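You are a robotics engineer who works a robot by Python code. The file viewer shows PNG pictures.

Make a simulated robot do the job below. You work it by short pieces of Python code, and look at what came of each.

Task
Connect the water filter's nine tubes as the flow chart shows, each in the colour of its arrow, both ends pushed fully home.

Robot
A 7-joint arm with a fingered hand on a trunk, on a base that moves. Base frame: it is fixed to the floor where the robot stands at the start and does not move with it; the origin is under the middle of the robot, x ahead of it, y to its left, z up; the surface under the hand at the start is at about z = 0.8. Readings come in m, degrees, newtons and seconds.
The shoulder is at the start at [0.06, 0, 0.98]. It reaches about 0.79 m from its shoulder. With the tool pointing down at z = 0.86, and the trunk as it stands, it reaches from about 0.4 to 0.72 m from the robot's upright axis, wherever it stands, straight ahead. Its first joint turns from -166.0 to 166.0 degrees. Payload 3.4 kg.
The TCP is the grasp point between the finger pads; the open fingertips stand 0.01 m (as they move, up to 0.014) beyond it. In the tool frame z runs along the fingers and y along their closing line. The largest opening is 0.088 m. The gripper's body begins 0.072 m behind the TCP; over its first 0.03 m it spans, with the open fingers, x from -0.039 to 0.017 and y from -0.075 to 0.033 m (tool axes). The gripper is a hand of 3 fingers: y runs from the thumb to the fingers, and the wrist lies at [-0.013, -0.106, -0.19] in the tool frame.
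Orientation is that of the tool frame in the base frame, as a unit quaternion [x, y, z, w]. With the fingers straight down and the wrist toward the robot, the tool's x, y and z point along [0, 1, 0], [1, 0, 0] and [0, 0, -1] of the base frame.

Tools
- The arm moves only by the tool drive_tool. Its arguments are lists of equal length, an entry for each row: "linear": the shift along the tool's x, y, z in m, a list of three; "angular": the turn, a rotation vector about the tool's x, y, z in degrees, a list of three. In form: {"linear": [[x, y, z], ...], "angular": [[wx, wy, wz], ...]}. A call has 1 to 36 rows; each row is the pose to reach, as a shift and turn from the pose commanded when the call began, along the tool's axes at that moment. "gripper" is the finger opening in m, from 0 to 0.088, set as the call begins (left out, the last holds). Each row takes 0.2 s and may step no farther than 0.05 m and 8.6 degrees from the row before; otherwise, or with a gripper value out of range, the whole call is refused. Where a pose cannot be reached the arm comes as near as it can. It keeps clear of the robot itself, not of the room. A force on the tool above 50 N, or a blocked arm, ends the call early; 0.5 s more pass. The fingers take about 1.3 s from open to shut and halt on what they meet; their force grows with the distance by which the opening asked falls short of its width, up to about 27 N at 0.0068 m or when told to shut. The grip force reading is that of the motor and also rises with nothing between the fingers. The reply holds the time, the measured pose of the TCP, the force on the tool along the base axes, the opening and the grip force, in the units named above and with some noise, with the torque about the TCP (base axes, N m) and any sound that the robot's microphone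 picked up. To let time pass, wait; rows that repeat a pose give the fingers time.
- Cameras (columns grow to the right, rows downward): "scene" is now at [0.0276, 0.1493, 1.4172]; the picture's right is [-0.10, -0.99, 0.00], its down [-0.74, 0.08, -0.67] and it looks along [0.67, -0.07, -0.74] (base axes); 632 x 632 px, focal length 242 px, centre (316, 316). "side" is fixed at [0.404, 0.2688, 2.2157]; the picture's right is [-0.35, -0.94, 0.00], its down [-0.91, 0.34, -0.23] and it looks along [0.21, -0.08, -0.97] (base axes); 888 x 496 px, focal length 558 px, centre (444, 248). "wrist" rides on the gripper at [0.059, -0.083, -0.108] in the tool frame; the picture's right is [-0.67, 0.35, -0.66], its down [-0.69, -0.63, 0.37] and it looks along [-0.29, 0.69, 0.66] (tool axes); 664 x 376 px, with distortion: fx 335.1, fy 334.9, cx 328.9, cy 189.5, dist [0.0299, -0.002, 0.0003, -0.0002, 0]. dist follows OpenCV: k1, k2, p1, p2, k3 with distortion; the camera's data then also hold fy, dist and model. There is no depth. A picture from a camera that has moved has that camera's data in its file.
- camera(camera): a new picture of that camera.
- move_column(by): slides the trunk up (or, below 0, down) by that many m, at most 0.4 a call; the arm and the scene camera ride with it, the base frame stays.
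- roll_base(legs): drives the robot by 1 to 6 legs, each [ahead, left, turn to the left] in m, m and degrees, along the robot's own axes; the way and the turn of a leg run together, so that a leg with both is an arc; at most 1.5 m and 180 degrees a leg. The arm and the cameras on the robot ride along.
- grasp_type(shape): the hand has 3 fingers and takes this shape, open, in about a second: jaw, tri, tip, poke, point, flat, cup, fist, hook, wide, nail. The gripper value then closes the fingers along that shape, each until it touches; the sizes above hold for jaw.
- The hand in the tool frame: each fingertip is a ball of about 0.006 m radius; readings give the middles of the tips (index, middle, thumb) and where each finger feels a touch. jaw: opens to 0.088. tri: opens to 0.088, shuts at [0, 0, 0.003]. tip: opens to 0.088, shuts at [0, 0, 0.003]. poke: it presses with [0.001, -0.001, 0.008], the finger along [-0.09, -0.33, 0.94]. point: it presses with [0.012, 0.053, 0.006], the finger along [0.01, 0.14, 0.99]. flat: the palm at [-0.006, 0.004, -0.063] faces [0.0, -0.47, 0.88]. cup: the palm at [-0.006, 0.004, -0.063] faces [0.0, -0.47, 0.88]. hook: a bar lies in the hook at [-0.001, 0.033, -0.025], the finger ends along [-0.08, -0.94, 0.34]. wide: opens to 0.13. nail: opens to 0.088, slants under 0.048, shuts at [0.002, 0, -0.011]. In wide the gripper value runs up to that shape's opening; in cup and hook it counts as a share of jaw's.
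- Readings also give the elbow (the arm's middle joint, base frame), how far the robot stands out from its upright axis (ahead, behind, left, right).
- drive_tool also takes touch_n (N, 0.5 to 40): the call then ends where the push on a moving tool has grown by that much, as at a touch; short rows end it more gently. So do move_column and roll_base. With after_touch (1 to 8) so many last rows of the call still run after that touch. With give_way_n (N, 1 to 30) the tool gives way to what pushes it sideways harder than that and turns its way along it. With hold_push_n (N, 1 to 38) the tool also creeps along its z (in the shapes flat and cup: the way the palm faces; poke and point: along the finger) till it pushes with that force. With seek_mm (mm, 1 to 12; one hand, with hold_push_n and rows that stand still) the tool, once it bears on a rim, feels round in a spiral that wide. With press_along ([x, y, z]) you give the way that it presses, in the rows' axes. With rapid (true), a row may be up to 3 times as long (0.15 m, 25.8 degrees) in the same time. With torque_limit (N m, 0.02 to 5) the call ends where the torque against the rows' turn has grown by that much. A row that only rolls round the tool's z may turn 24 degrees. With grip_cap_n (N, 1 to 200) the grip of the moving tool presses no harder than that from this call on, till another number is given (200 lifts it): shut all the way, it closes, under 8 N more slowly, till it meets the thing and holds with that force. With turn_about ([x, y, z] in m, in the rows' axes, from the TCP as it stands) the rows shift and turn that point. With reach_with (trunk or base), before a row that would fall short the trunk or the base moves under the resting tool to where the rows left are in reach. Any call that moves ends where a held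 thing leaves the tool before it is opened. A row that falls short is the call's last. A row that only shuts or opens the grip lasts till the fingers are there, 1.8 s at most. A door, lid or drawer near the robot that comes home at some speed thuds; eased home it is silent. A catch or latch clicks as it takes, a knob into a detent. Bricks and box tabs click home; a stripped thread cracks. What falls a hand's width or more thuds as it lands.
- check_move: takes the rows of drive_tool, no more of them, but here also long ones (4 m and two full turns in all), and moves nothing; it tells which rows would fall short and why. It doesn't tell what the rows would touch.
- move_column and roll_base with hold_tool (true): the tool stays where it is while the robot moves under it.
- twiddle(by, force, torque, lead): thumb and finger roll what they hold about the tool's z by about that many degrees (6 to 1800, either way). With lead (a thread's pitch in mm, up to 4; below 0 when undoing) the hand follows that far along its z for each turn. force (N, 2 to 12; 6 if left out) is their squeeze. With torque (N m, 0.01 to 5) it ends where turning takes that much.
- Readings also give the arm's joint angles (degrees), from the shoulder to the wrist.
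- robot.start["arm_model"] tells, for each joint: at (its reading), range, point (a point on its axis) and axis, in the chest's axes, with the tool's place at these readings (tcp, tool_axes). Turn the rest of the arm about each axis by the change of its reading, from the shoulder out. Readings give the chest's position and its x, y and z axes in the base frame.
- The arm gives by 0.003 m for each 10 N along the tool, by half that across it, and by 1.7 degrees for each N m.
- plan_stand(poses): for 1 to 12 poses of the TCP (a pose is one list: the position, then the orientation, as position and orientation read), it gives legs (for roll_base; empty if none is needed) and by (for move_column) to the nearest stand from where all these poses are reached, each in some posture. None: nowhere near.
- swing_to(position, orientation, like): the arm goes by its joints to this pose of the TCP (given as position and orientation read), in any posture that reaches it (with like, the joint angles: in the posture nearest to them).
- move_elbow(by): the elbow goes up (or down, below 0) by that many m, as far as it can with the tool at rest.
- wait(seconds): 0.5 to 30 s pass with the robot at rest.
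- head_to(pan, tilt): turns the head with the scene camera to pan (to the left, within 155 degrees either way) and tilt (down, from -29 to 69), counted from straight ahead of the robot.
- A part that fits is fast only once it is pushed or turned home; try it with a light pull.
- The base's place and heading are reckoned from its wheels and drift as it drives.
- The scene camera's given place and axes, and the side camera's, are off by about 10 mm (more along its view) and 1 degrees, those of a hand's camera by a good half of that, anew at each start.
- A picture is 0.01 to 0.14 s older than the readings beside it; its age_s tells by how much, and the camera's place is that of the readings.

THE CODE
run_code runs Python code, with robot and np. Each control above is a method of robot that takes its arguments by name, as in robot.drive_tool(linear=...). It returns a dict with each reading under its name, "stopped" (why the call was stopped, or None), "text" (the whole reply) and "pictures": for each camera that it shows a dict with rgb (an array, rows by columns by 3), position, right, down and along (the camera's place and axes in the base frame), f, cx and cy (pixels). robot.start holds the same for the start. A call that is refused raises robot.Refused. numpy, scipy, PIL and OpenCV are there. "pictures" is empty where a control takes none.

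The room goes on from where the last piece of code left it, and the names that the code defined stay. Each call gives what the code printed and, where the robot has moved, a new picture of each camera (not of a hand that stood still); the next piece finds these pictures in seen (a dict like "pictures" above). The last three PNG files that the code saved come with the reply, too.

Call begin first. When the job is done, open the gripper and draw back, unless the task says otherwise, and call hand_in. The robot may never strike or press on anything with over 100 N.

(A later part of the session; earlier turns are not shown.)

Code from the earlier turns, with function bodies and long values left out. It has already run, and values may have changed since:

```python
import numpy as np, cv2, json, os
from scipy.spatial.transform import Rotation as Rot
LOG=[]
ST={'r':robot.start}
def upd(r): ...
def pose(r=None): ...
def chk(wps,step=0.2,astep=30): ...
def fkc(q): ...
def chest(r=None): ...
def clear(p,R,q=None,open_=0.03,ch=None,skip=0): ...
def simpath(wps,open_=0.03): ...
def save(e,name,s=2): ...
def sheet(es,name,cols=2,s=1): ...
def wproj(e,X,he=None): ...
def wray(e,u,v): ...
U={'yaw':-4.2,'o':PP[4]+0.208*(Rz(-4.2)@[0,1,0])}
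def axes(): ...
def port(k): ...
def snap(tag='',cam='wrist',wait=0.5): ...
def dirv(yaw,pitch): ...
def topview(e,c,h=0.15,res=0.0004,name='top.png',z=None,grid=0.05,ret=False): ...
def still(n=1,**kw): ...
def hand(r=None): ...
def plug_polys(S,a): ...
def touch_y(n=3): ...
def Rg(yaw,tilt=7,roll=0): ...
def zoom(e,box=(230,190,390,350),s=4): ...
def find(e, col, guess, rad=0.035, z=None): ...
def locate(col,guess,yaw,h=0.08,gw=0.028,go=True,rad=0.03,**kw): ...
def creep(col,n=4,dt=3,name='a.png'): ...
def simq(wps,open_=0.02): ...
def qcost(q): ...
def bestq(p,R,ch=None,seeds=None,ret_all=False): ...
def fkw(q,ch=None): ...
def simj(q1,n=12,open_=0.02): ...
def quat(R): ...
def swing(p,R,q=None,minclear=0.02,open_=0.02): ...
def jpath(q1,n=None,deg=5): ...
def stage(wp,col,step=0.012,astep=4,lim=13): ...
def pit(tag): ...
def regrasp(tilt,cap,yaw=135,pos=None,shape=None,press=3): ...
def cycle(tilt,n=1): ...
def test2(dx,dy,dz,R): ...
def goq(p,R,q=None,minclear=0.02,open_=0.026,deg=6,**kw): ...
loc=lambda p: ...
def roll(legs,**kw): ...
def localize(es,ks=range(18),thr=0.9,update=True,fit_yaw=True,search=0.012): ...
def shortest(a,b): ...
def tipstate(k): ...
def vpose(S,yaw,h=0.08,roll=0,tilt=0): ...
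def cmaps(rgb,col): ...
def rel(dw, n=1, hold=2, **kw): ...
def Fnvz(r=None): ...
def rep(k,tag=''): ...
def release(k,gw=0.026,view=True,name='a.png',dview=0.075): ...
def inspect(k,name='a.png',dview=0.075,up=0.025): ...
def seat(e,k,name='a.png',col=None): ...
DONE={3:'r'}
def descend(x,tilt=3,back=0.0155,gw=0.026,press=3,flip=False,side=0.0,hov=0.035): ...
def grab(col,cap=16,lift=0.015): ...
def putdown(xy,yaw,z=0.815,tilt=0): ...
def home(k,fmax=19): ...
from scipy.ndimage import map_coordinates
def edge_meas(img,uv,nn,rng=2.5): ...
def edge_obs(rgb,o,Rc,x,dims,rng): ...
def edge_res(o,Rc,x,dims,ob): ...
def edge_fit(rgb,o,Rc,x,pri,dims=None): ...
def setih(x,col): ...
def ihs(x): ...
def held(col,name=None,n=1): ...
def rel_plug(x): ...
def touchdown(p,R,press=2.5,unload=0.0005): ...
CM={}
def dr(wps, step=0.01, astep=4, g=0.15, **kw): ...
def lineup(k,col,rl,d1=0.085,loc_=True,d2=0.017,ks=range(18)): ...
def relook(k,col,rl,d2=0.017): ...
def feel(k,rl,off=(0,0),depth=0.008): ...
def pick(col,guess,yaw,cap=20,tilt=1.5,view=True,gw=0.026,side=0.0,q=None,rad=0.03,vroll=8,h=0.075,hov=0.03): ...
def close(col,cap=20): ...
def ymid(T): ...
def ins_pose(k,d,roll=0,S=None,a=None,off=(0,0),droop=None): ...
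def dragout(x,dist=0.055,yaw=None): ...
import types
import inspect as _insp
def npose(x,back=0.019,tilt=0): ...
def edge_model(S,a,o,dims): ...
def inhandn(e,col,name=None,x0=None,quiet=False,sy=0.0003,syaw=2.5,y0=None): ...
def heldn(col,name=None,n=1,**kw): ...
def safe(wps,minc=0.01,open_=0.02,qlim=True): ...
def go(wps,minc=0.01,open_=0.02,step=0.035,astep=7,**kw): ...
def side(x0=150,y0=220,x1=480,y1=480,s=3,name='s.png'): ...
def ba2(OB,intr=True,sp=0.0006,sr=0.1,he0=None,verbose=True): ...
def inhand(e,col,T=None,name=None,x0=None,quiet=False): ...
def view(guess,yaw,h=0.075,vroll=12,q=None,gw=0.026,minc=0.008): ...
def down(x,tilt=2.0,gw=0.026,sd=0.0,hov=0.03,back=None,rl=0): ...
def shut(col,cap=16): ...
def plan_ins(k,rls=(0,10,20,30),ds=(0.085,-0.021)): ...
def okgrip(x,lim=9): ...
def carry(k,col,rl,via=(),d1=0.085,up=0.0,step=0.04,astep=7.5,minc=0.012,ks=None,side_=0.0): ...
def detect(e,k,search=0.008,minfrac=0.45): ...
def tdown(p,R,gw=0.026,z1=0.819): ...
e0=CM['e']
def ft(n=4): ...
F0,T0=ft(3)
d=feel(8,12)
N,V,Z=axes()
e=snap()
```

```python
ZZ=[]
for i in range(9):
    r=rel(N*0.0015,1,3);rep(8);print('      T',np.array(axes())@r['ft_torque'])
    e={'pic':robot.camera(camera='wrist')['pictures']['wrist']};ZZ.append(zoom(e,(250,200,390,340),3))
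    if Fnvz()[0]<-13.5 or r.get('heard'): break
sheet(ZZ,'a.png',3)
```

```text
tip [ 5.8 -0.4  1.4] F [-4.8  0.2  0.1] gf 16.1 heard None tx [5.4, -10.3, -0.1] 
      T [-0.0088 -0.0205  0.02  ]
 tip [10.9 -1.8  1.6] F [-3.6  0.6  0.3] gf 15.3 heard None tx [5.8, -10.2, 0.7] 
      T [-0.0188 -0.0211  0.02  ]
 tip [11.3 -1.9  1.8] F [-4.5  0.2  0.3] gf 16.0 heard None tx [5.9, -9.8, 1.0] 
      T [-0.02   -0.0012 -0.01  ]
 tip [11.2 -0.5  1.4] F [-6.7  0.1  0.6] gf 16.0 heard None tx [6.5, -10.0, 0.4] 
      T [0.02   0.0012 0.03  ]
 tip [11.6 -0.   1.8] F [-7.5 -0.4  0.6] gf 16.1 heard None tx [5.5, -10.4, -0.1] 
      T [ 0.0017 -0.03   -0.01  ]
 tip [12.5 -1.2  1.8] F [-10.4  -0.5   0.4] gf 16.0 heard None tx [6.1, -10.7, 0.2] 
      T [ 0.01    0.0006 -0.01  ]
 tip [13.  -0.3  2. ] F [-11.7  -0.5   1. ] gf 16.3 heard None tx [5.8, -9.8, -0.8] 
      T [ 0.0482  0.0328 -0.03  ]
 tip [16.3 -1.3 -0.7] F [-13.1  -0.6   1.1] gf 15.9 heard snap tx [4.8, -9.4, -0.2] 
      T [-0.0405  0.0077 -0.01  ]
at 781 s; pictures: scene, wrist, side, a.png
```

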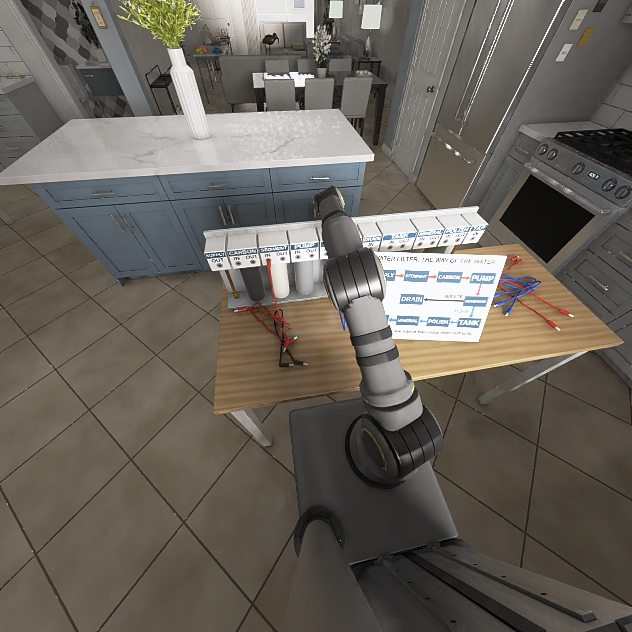

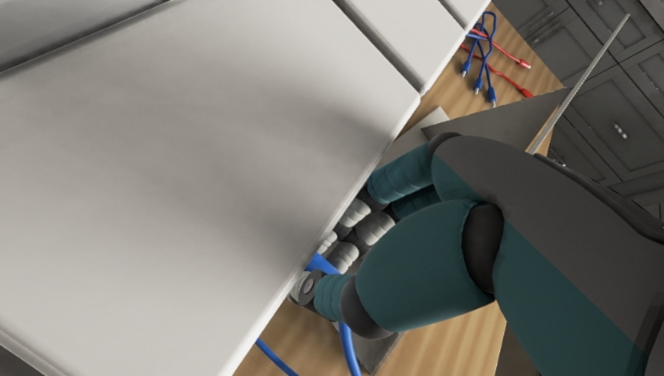

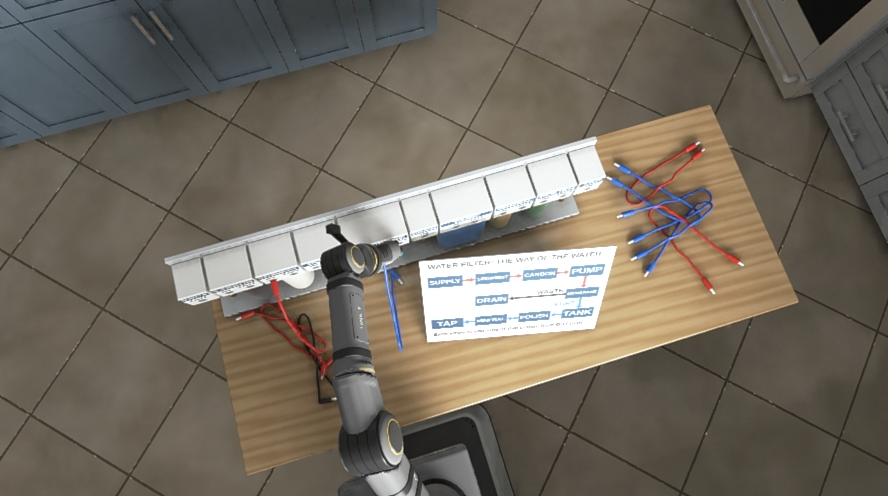

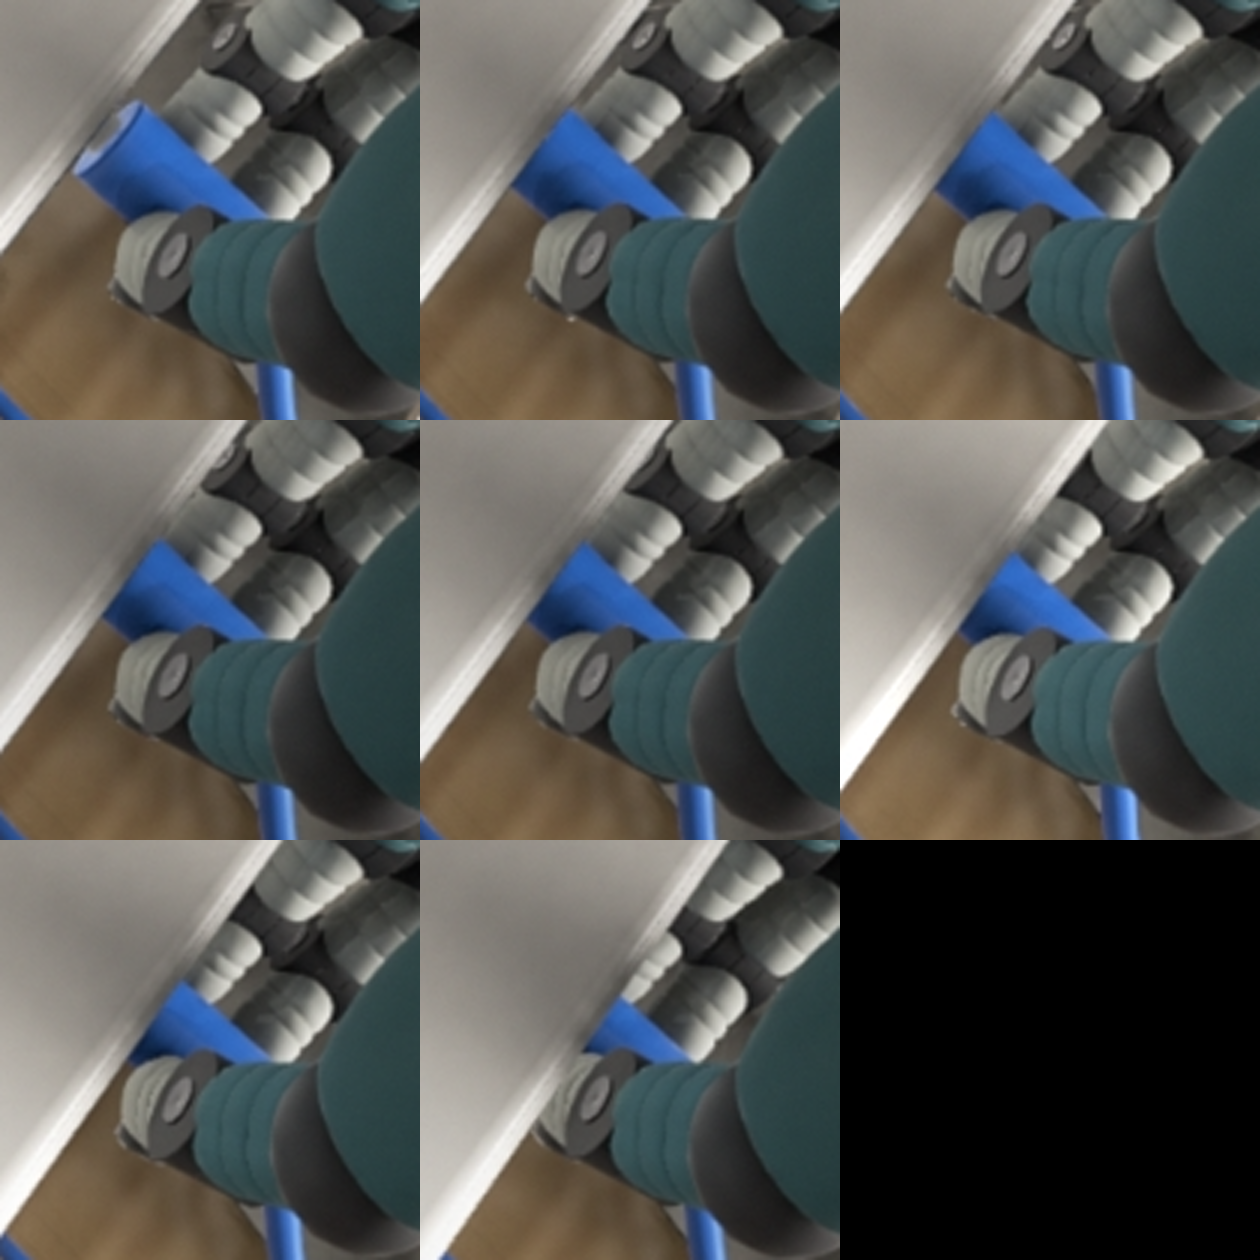

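```python
def finish(k):
    N,V,Z=axes();rel(N*0.001,1,3);rep(k,'more')
    rel(-N*0.004,2,3)
    for i in range(6):
        if Fnvz()[0]>3: break
        rel(-N*0.0012,1,3)
    rep(k,'pull');ok=Fnvz()[0]>3 and tipstate(k)[0][0]>10
    rel(N*0.0015,1,1);return ok
ok=finish(8);print(ok)
if ok:
    DONE[8]='b';release(8,view=False)
    N,V,Z=axes();go((port(8)-N*0.075+Z*0.035+V*0.035,Rg(U['yaw']+5,15,8)),minc=0.006);e=snap('insp');seat(e,8)
```

```text
more tip [16.4 -1.3 -0.7] F [-9.9 -0.3  1. ] gf 15.6 heard None tx [6.4, -8.6, 0.7] 
pull tip [13.8 -0.5  1.4] F [ 3.1 -0.2  1.4] gf 16.3 heard None tx [6.2, -9.6, 0.7] 
True
UNSAFE ({'table': 0.246, 'unit': 0.0329, 'chart': 0.0358}, 0.0265, array([ 50.,  60., -27.,   4.,  20.,  87.,  33.]), 2.0)
Traceback (most recent call last):
  File "code128", line 12, in <module>
    N,V,Z=axes();go((port(8)-N*0.075+Z*0.035+V*0.035,Rg(U['yaw']+5,15,8)),minc=0.006);e=snap('insp');seat(e,8)
                 ~~^^^^^^^^^^^^^^^^^^^^^^^^^^^^^^^^^^^^^^^^^^^^^^^^^^^^^^^^^^^^^^^^^^
  File "code100", line 8, in go
    safe(wps,minc,open_);r=move(wps,step=step,astep=astep,verbose=False,**kw);assert not r['stopped'],r['stopped'];return r
    ~~~~^^^^^^^^^^^^^^^^
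  File "code100", line 5, in safe
    assert ok
           ^^
AssertionError
at 790 s; pictures: scene, wrist, side
```

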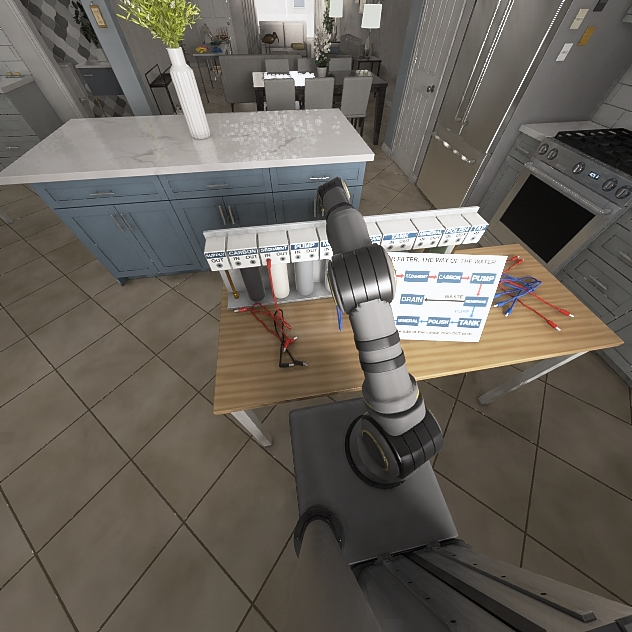

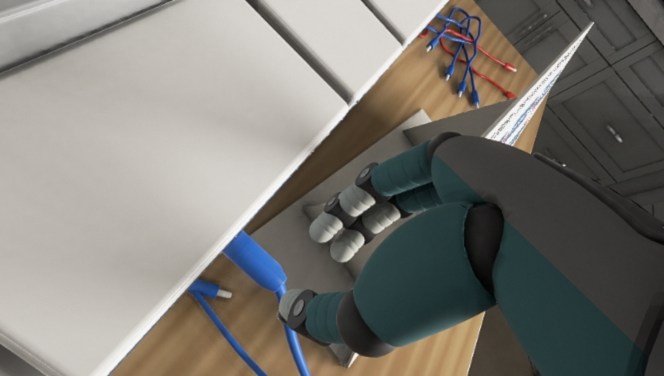

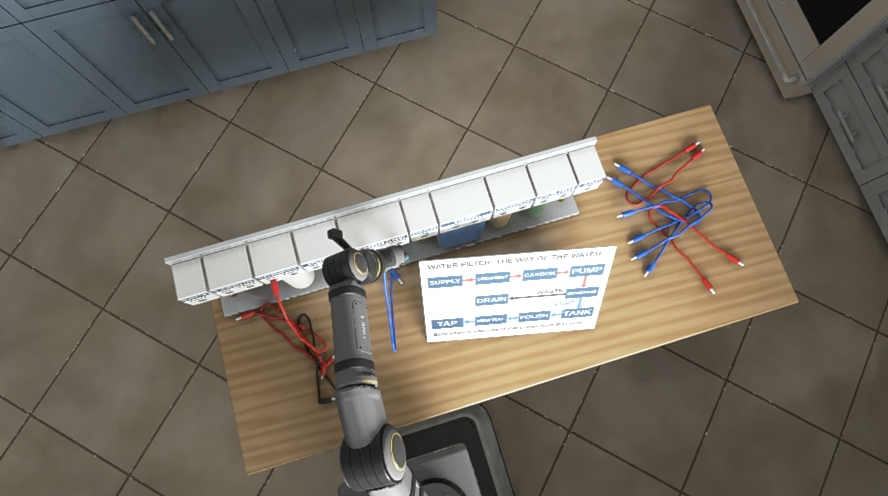

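```python
w=(port(8)-N*0.075+Z*0.035+V*0.035,Rg(U['yaw']+5,15,8));print(w[0],pose()[0],ST['r']['joint angles'],chest()[0]);print(simpath([w]));print(chk([w]))
```

```text
[0.6444 0.3335 1.057 ] [0.6831 0.2903 1.0546] [-18.6, 38.3, -27.6, 68.0, -8.3, 67.6, 89.6] [0.0924 0.3698 1.1066]
({'table': 0.2451, 'unit': 0.0325, 'chart': 0.0358}, 0.0265, array([ 50.,  60., -27.,   4.,  20.,  87.,  33.]), 2.0)
every row is in reach
fingertips at the last pose, as now bent (base frame): [[0.651, 0.313, 1.052], [0.637, 0.313, 1.049], [0.644, 0.351, 1.057]]
at 790 s; pictures: scene, wrist, side
```

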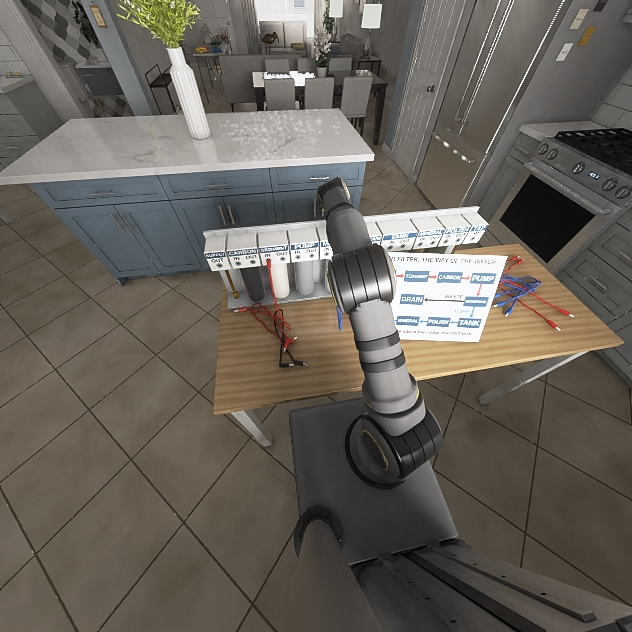

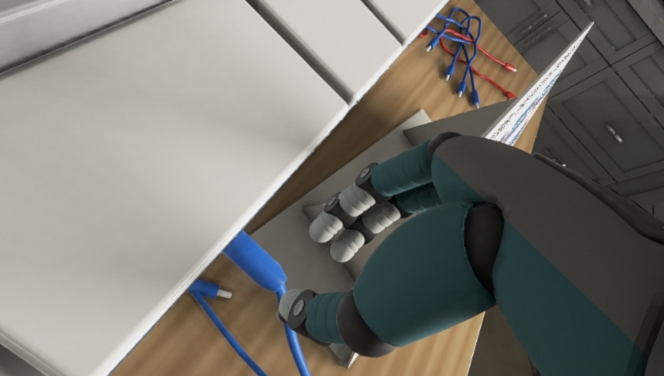

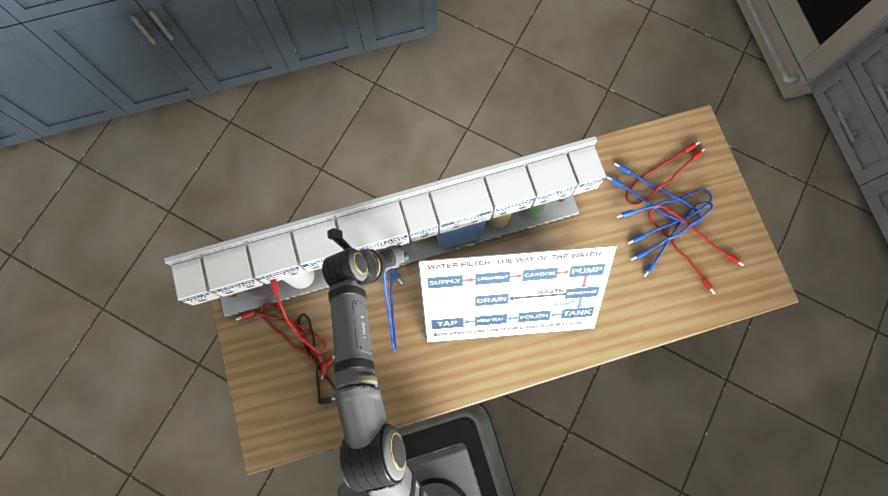

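```python
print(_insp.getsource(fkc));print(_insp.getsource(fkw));print(robot.start['arm_model'].keys() if isinstance(robot.start['arm_model'],dict) else robot.start['arm_model'])
import dis
used=set()
for n,f in list(globals().items()):
    if isinstance(f,types.FunctionType) and f.__globals__ is globals():
        def walk(c):
            for i in dis.get_instructions(c):
                if i.opname=='LOAD_GLOBAL': used.add(i.argval)
            for k in c.co_consts:
                if isinstance(k,types.CodeType): walk(k)
        walk(f.__code__)
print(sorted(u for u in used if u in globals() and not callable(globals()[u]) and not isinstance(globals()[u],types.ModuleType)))
```

```text
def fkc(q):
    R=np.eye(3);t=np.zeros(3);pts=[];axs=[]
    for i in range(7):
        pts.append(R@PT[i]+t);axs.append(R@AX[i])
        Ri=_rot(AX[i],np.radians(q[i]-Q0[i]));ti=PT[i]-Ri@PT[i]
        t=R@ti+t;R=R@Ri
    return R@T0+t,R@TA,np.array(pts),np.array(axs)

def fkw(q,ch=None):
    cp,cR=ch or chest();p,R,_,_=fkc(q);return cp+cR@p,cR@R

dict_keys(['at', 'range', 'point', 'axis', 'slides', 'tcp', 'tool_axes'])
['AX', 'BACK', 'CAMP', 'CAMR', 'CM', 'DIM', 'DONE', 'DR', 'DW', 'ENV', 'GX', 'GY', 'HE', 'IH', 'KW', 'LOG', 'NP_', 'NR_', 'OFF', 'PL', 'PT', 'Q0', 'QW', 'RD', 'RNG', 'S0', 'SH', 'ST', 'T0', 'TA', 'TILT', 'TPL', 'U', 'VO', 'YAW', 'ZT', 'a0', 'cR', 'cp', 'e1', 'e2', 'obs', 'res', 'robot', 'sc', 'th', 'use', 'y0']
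at 790 s; pictures: none, as the robot has not moved
```

```python
T0=np.array(robot.start['arm_model']['tcp']);print(fkw(np.array(ST['r']['joint angles']))[0],pose()[0])
go(w,minc=0.006);e=snap('insp');seat(e,8)
go(((0.58,0.36,1.03),Rg(35,10,18)),minc=0.01);e=snap();topview(e,(0.62,0.31),0.12,0.0003);side(300,220,480,400,5)
```

```text
[0.6825 0.2902 1.0532] [0.6831 0.2903 1.0546]
at 794 s; pictures: scene, wrist, side, a.png, top.png, s.png
```

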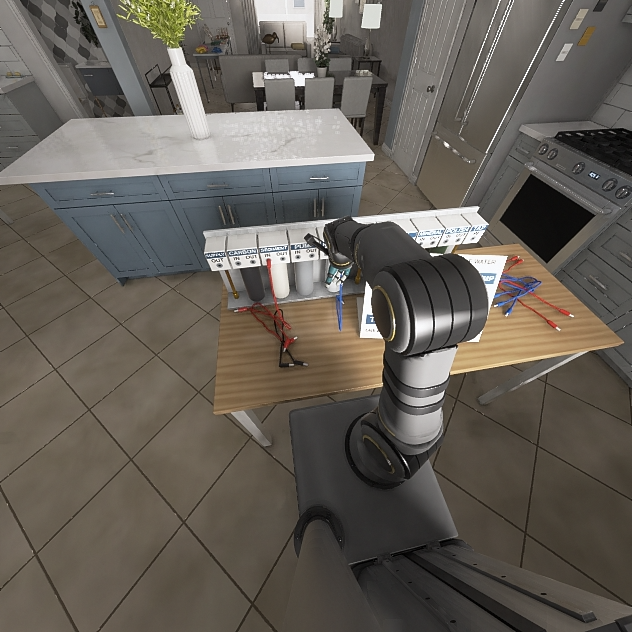

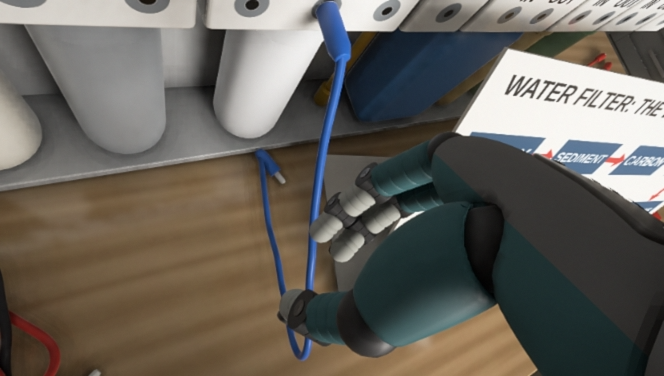

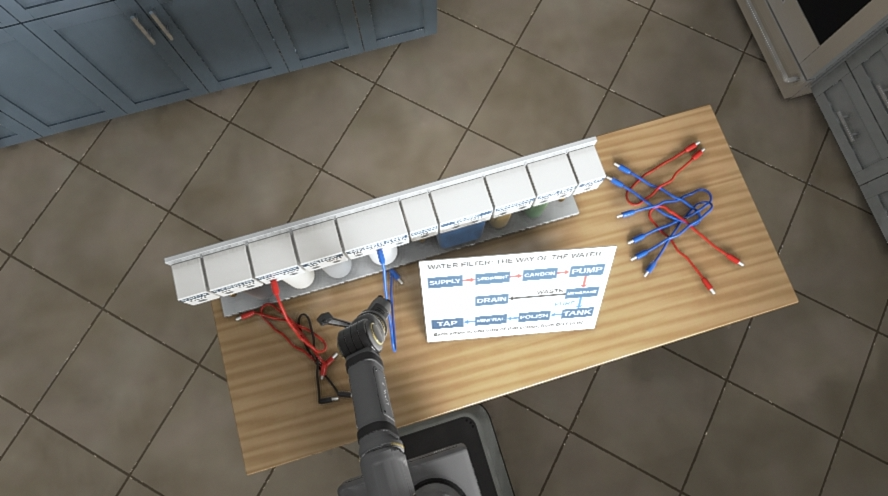

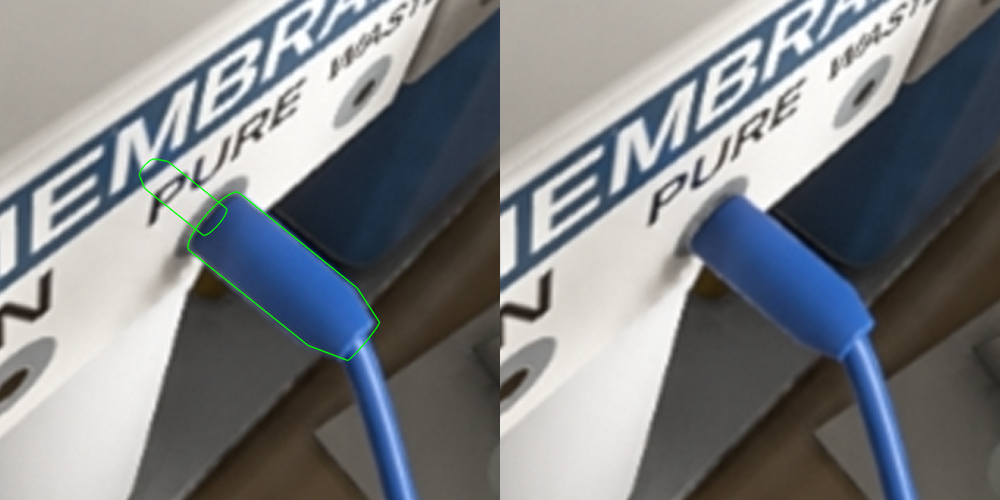

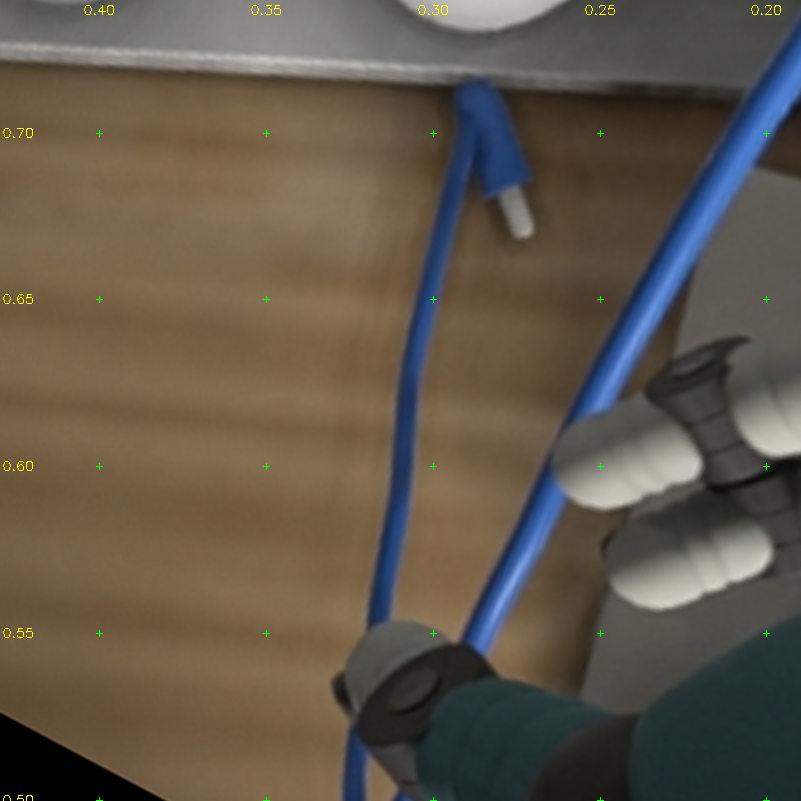

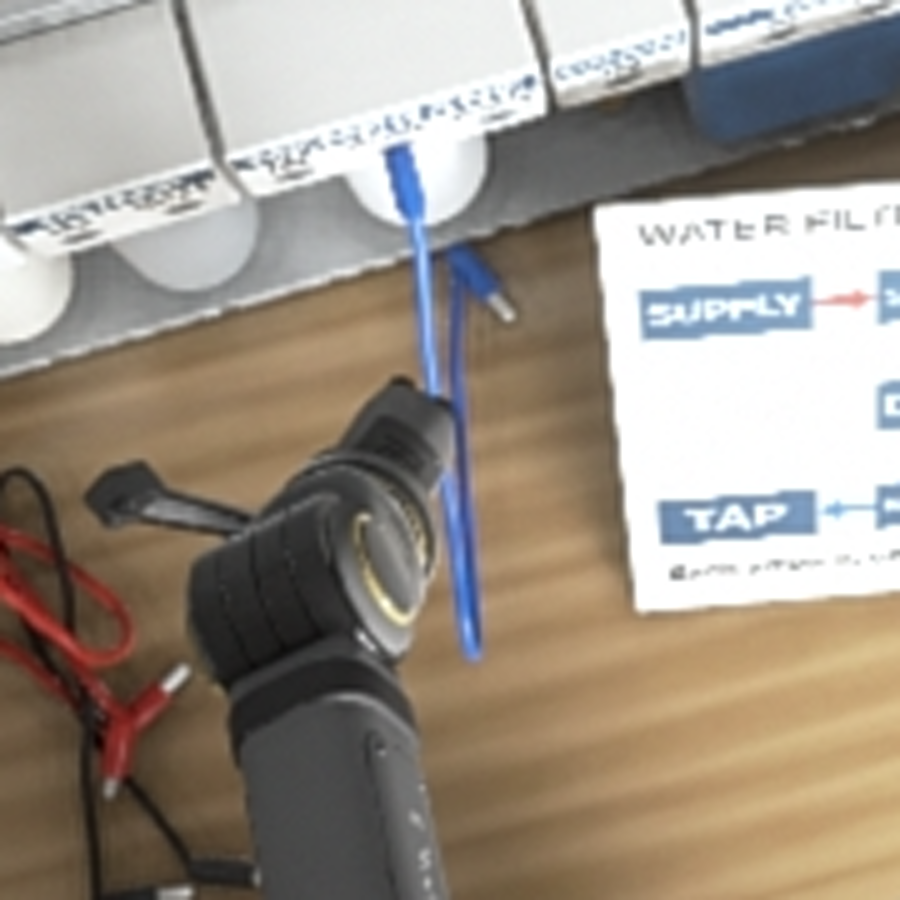

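```python
S0=np.array([0.0165,0.0,0.0045]);a0=dirv(0,4)
def plan_ins(k,rls=(0,10,20),ds=(0.012,-0.016),ch=None):
    for rl in rls:
        out=[]
        for d in ds:
            p,R=ins_pose(k,d,rl,S0,a0);q=bestq(p,R,ch)
            c=clear(p,R,q,0.010,ch);out.append((d,None if q is None else q.round(0).tolist(),c['unit'],c['chart']))
        print(k,rl,out)
plan_ins(11)
cp_,cR_=chest();plan_ins(11,ch=(cp_+[0.015,-0.09,0],cR_));plan_ins(10,ch=(cp_+[0.015,-0.09,0],cR_))
for rl in (0,-10,-20):
    p,R=np.array([0.645,0.303,0.811]),Rg(0,10,rl);q=bestq(p,R,(cp_+[0.015,-0.09,0],cR_));print(rl,q,clear(p,R,q,0.026,(cp_+[0.015,-0.09,0],cR_)))
```

```text
11 0 [(0.012, [-1.0, 45.0, -24.0, 64.0, -21.0, 61.0, 86.0], 0.0287, 0.0143), (-0.016, [3.0, 53.0, -19.0, 50.0, -21.0, 68.0, 84.0], 0.0007, 0.04)]
11 10 [(0.012, [7.0, 46.0, -17.0, 58.0, -13.0, 66.0, 78.0], 0.0287, 0.017), (-0.016, [10.0, 56.0, -16.0, 41.0, -12.0, 73.0, 77.0], 0.0007, 0.0437)]
11 20 [(0.012, [14.0, 49.0, -14.0, 51.0, -4.0, 71.0, 71.0], 0.0287, 0.0195), (-0.016, [16.0, 62.0, -13.0, 27.0, -3.0, 82.0, 71.0], 0.0007, 0.0439)]
11 0 [(0.012, [-13.0, 37.0, -24.0, 77.0, -25.0, 63.0, 97.0], 0.0287, 0.0143), (-0.016, [-11.0, 44.0, -23.0, 66.0, -23.0, 67.0, 95.0], 0.0007, 0.04)]
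11 10 [(0.012, [-7.0, 36.0, -21.0, 75.0, -15.0, 64.0, 89.0], 0.0287, 0.017), (-0.016, [-5.0, 43.0, -20.0, 63.0, -14.0, 68.0, 87.0], 0.0007, 0.0437)]
11 20 [(0.012, [-0.0, 37.0, -18.0, 72.0, -6.0, 66.0, 81.0], 0.0287, 0.0195), (-0.016, [1.0, 44.0, -17.0, 59.0, -4.0, 71.0, 81.0], 0.0007, 0.0439)]
10 0 [(0.012, [-22.0, 38.0, -23.0, 76.0, -25.0, 69.0, 104.0], 0.0287, 0.0001), (-0.016, [-19.0, 45.0, -24.0, 65.0, -22.0, 72.0, 101.0], 0.0007, 0.0273)]
10 10 [(0.012, [-16.0, 36.0, -22.0, 76.0, -16.0, 67.0, 97.0], 0.0287, 0.0019), (-0.016, [-14.0, 43.0, -21.0, 64.0, -13.0, 71.0, 95.0], 0.0007, 0.0286)]
10 20 [(0.012, [-10.0, 35.0, -19.0, 75.0, -6.0, 67.0, 89.0], 0.0287, 0.0063), (-0.016, [-8.0, 42.0, -19.0, 63.0, -4.0, 71.0, 88.0], 0.0007, 0.0297)]
0 [-44.29    63.0158 -33.0113  86.1207 -12.3328  43.232  125.9506] {'table': 0.0045, 'unit': 0.0149, 'chart': 0.0427}
-10 [-47.3711  68.4911 -33.7457  80.8283 -18.797   51.202  132.9083] {'table': 0.0028, 'unit': 0.016, 'chart': 0.0558}
-20 [-48.6795  74.4433 -33.2458  74.2378 -24.6263  60.3219 137.7751] {'table': -0.0003, 'unit': 0.017, 'chart': 0.0667}
at 794 s; pictures: none, as the robot has not moved
```

```python
def tubept(eA,uv,eB,col,zr=(0.795,1.0)):
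    o,d=wray(eA,*uv);zs=np.arange(zr[0],zr[1],0.0005);X=o+((zs-o[2])/d[2])[:,None]*d
    q=wproj(eB,X);mb=cmaps(eB['pic']['rgb'],col)[0];v=map_coordinates(mb,[q[:,1]-0.5,q[:,0]-0.5],order=1)>0.5
    out=[];i=0
    while i<len(v):
        if v[i]:
            j=i
            while j<len(v) and v[j]: j+=1
            out.append((X[(i+j-1)//2].round(4).tolist(),round((j-i)*0.5,1)));i=j
        else: i+=1
    return out
def snapto(e,uv,col,r=8):
    mb=cmaps(e['pic']['rgb'],col)[0];u,v=map(int,uv);ys,xs=np.nonzero(mb[max(v-r,0):v+r+1,max(u-r,0):u+r+1]>0.5)
    if not len(xs): return uv
    return xs.mean()+max(u-r,0)+0.5,ys.mean()+max(v-r,0)+0.5
eA=e
go([((0.58,0.38,0.95),Rg(20,8,5)),((0.60,0.365,0.86),Rg(5,8,0))],minc=0.01);eB=snap()
for uv in((265,190),(270,225),(278,262)):
    uv=snapto(eA,uv,'b',6);print(np.round(uv),tubept(eA,uv,eB,'b'))
save(eB,'a.png',1.5)
```

```text
[265. 191.] [([0.6633, 0.3033, 0.8215], 12.0)]
[269. 225.] [([0.6251, 0.3133, 0.827], 11.5), ([0.6119, 0.3521, 0.956], 5.0)]
[278. 263.] []
at 797 s; pictures: scene, wrist, side, a.png
```

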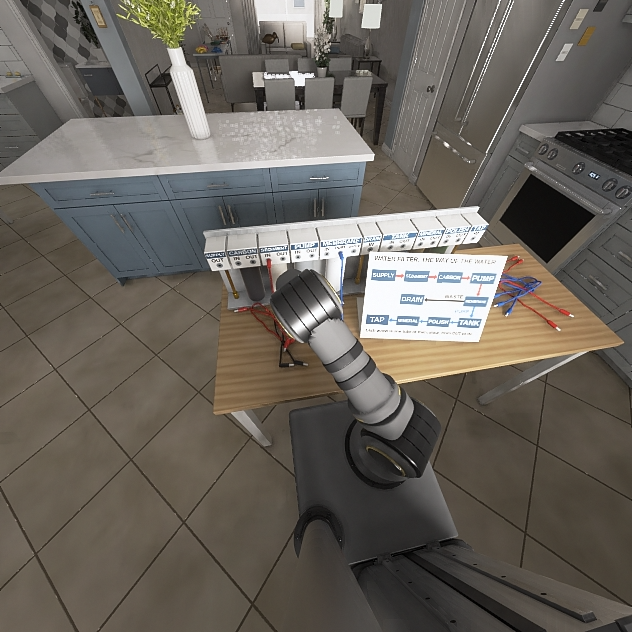

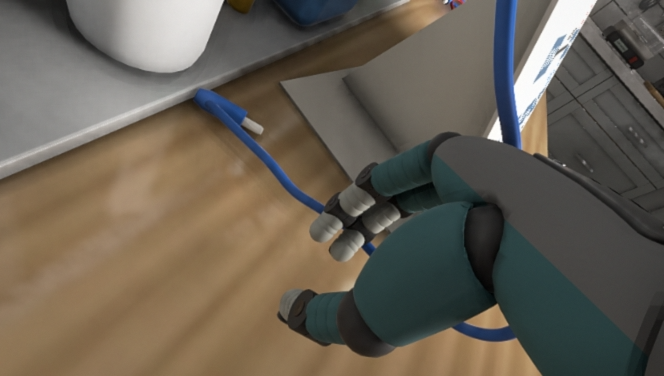

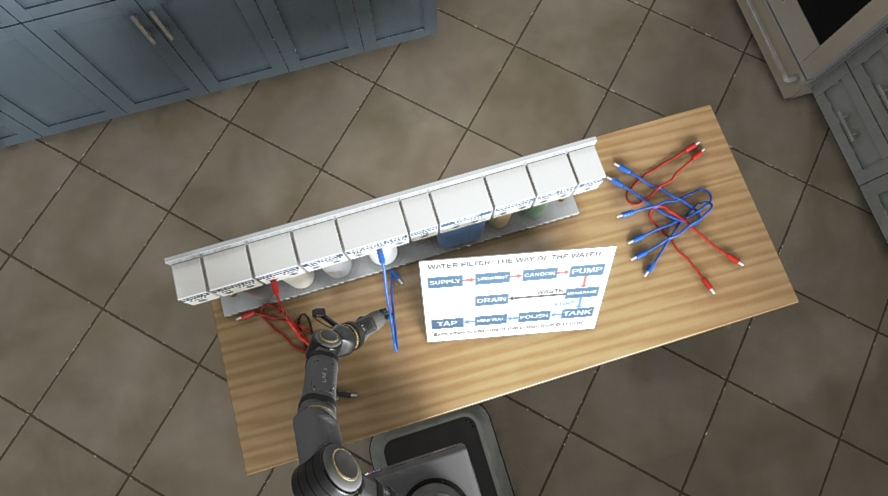

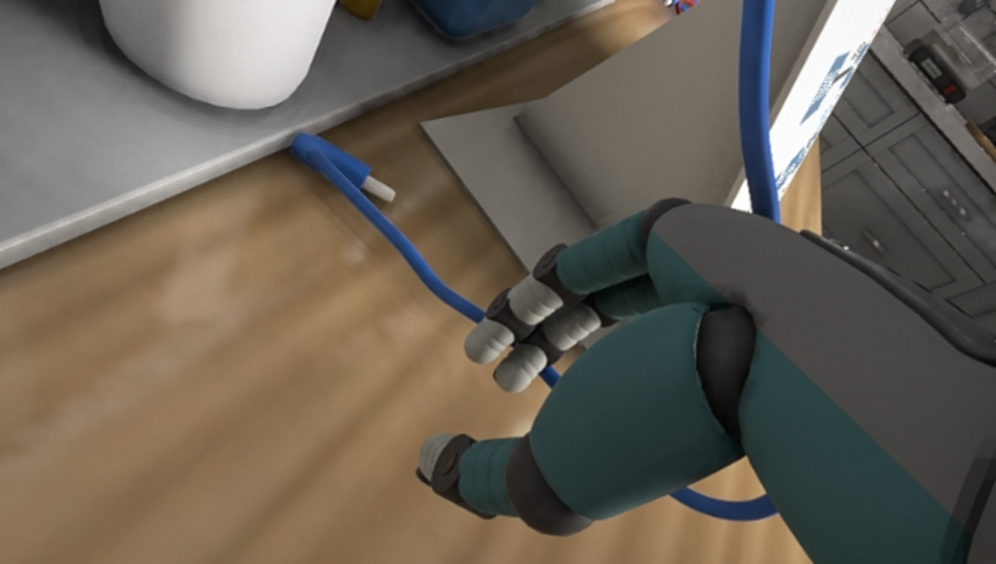

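```python
R=Rg(-12,10,0)
go([((0.63,0.335,0.848),R),((0.645,0.308,0.846),R),((0.645,0.308,0.823),R)],minc=0.008,open_=0.026,step=0.015)
e=snap();z1=zoom(e)
still(3,gripper=0,grip_cap_n=6);hand()
go([((0.625,0.325,0.85),R),((0.585,0.355,0.84),R),((0.555,0.37,0.82),Rg(-12,5,0)),((0.54,0.373,0.814),Rg(-12,3,0))],minc=0.003,step=0.012);hand()
e=snap();sheet([z1,zoom(e)],'a.png',2);topview(e,(0.60,0.35),0.1,0.0003)
```

```text
UNSAFE ({'table': 0.0165, 'unit': -0.0018, 'chart': 0.047}, 0.0, array([-29.,  63., -28.,  80., -17.,  49., 128.]), 42.2)
Traceback (most recent call last):
  File "code134", line 2, in <module>
    go([((0.63,0.335,0.848),R),((0.645,0.308,0.846),R),((0.645,0.308,0.823),R)],minc=0.008,open_=0.026,step=0.015)
    ~~^^^^^^^^^^^^^^^^^^^^^^^^^^^^^^^^^^^^^^^^^^^^^^^^^^^^^^^^^^^^^^^^^^^^^^^^^^^^^^^^^^^^^^^^^^^^^^^^^^^^^^^^^^^^
  File "code100", line 8, in go
    safe(wps,minc,open_);r=move(wps,step=step,astep=astep,verbose=False,**kw);assert not r['stopped'],r['stopped'];return r
    ~~~~^^^^^^^^^^^^^^^^
  File "code100", line 5, in safe
    assert ok
           ^^
AssertionError
at 797 s; pictures: none, as the robot has not moved
```

```python
R=Rg(-4,15,0)
go([((0.625,0.335,0.848),R),((0.64,0.309,0.846),R),((0.641,0.309,0.824),R)],minc=0.008,open_=0.026,step=0.015)
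e=snap();z1=zoom(e)
still(3,gripper=0,grip_cap_n=6);hand()
go([((0.622,0.325,0.85),R),((0.585,0.355,0.84),R),((0.555,0.37,0.82),Rg(-8,6,0)),((0.538,0.373,0.814),Rg(-8,3,0))],minc=0.003,step=0.012);hand()
e=snap();sheet([z1,zoom(e)],'a.png',2);topview(e,(0.60,0.35),0.1,0.0003)
```

```text
w 0.0 gf 6.2 tips [[0.0046, 0.0058, 0.0042], [-0.0093, 0.0011, 0.0047], [-0.0018, -0.007, 0.004]] touch None stop None snd []
w 0.0 gf 6.7 tips [[0.0048, 0.0054, 0.004], [-0.0093, 0.0011, 0.0047], [-0.0011, -0.0058, 0.0036]] touch None stop None snd []
at 808 s; pictures: scene, wrist, side, a.png, top.png
```

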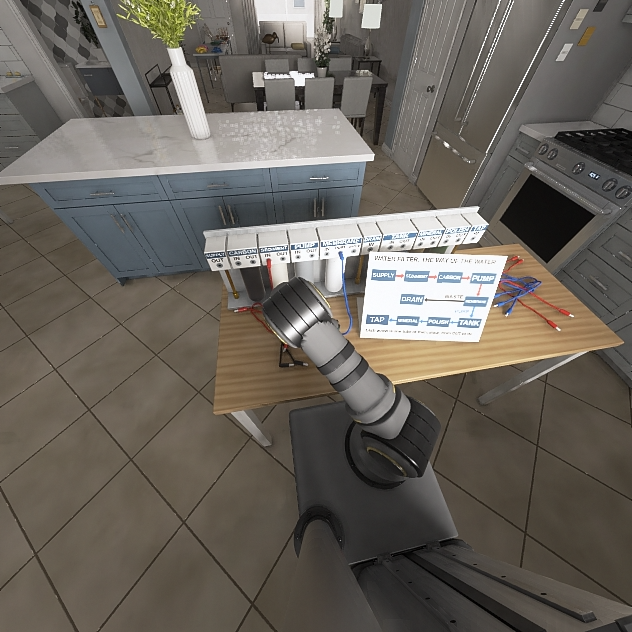

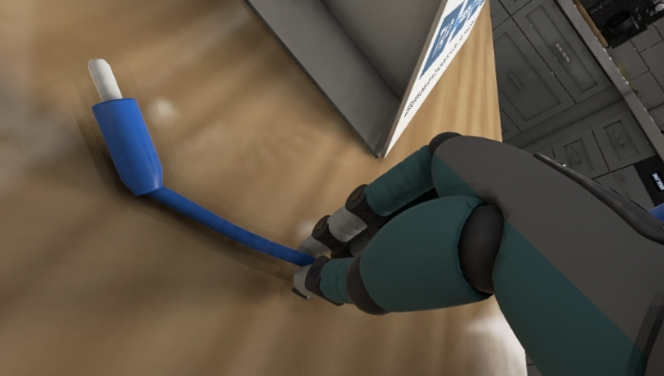

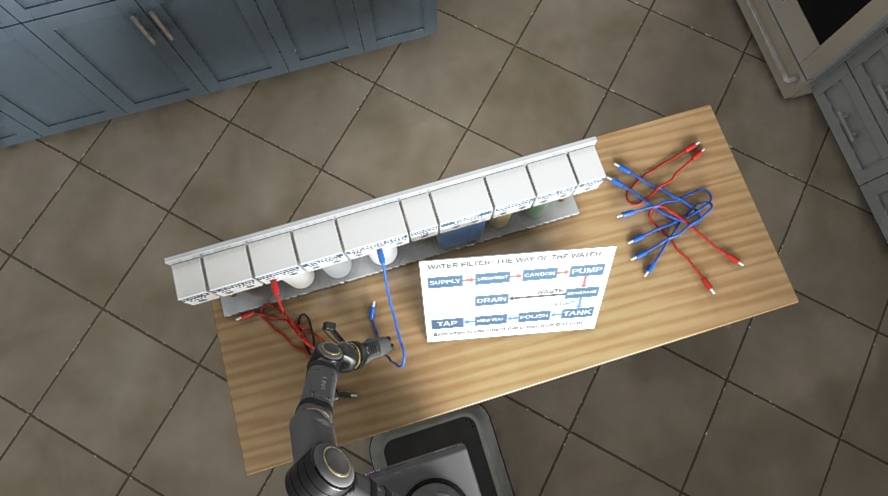

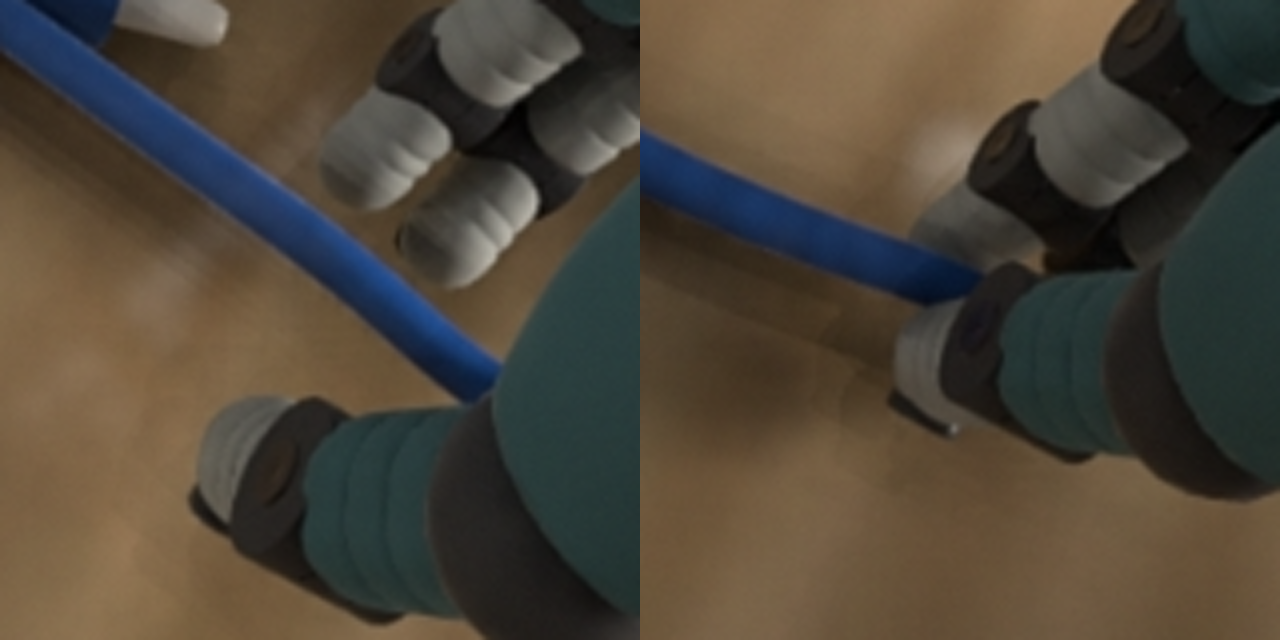

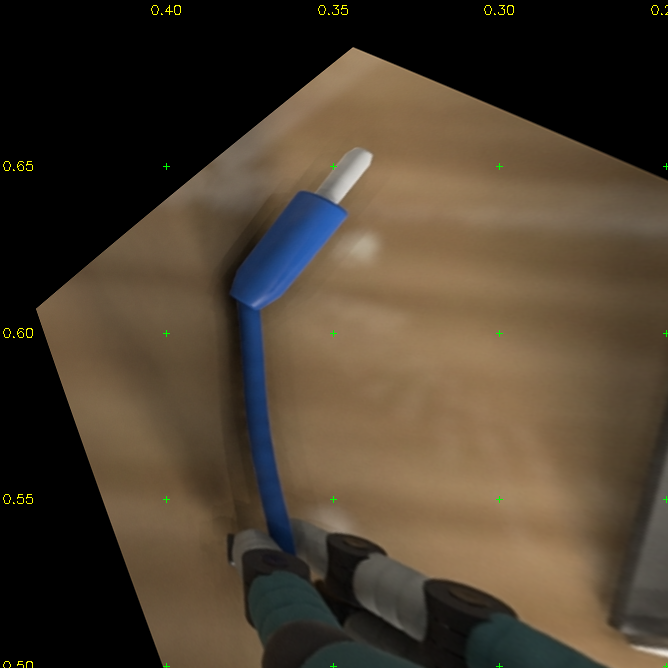

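```python
go([((0.505,0.363,0.8135),Rg(-5,3,0))],minc=0.003,step=0.008)
still(4,gripper=0.026);go(((0.51,0.375,0.85),Rg(0,5,5)),minc=0.003,step=0.015)
e=snap();topview(e,(0.60,0.35),0.1,0.0003)
```

```text
at 814 s; pictures: scene, wrist, side, top.png
```

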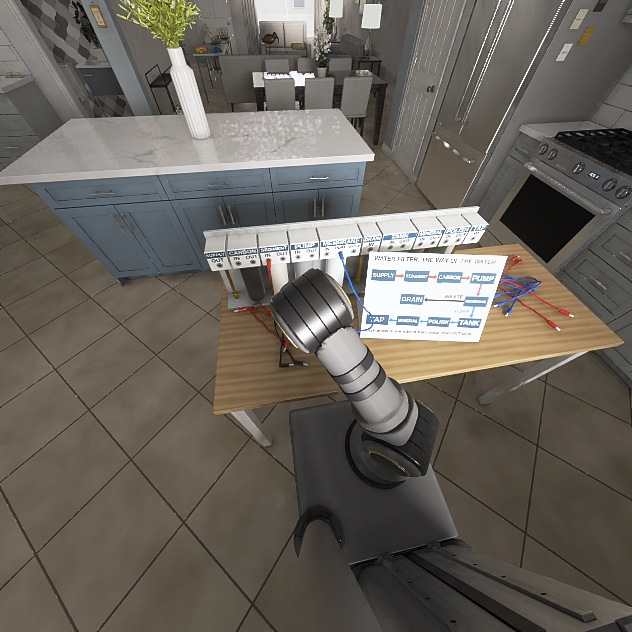

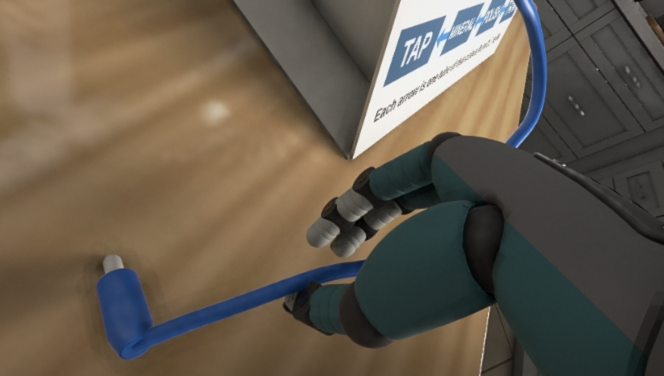

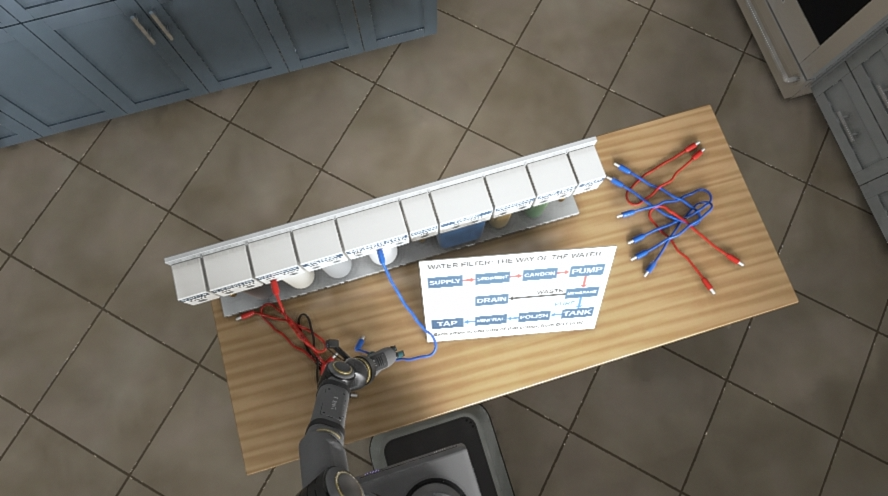

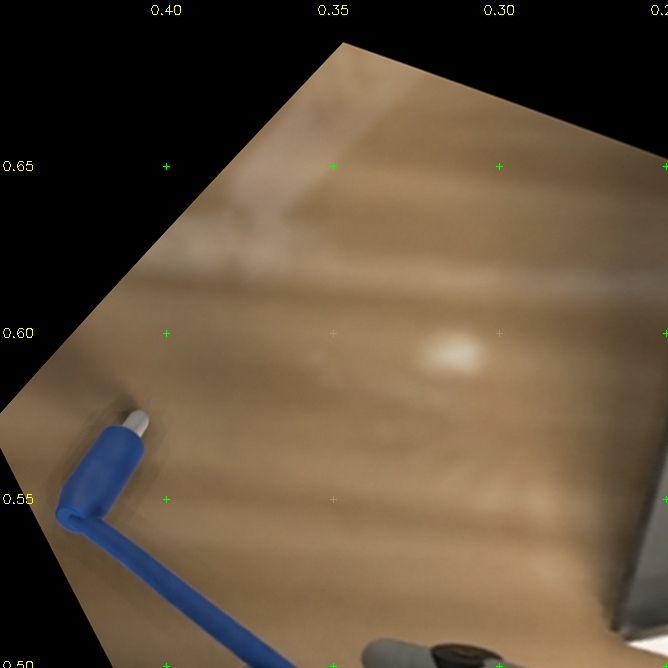

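```python
go(((0.51,0.375,0.825),Rg(10,5,5)),minc=0.003,step=0.01)
still(3,gripper=0.05);go(((0.50,0.385,0.90),Rg(15,5,12)),minc=0.003,step=0.012,open_=0.05);still(2,gripper=0.026)
e=snap();topview(e,(0.60,0.35),0.12,0.0003);side(300,220,480,400,5)
```

```text
at 821 s; pictures: scene, wrist, side, top.png, s.png
```

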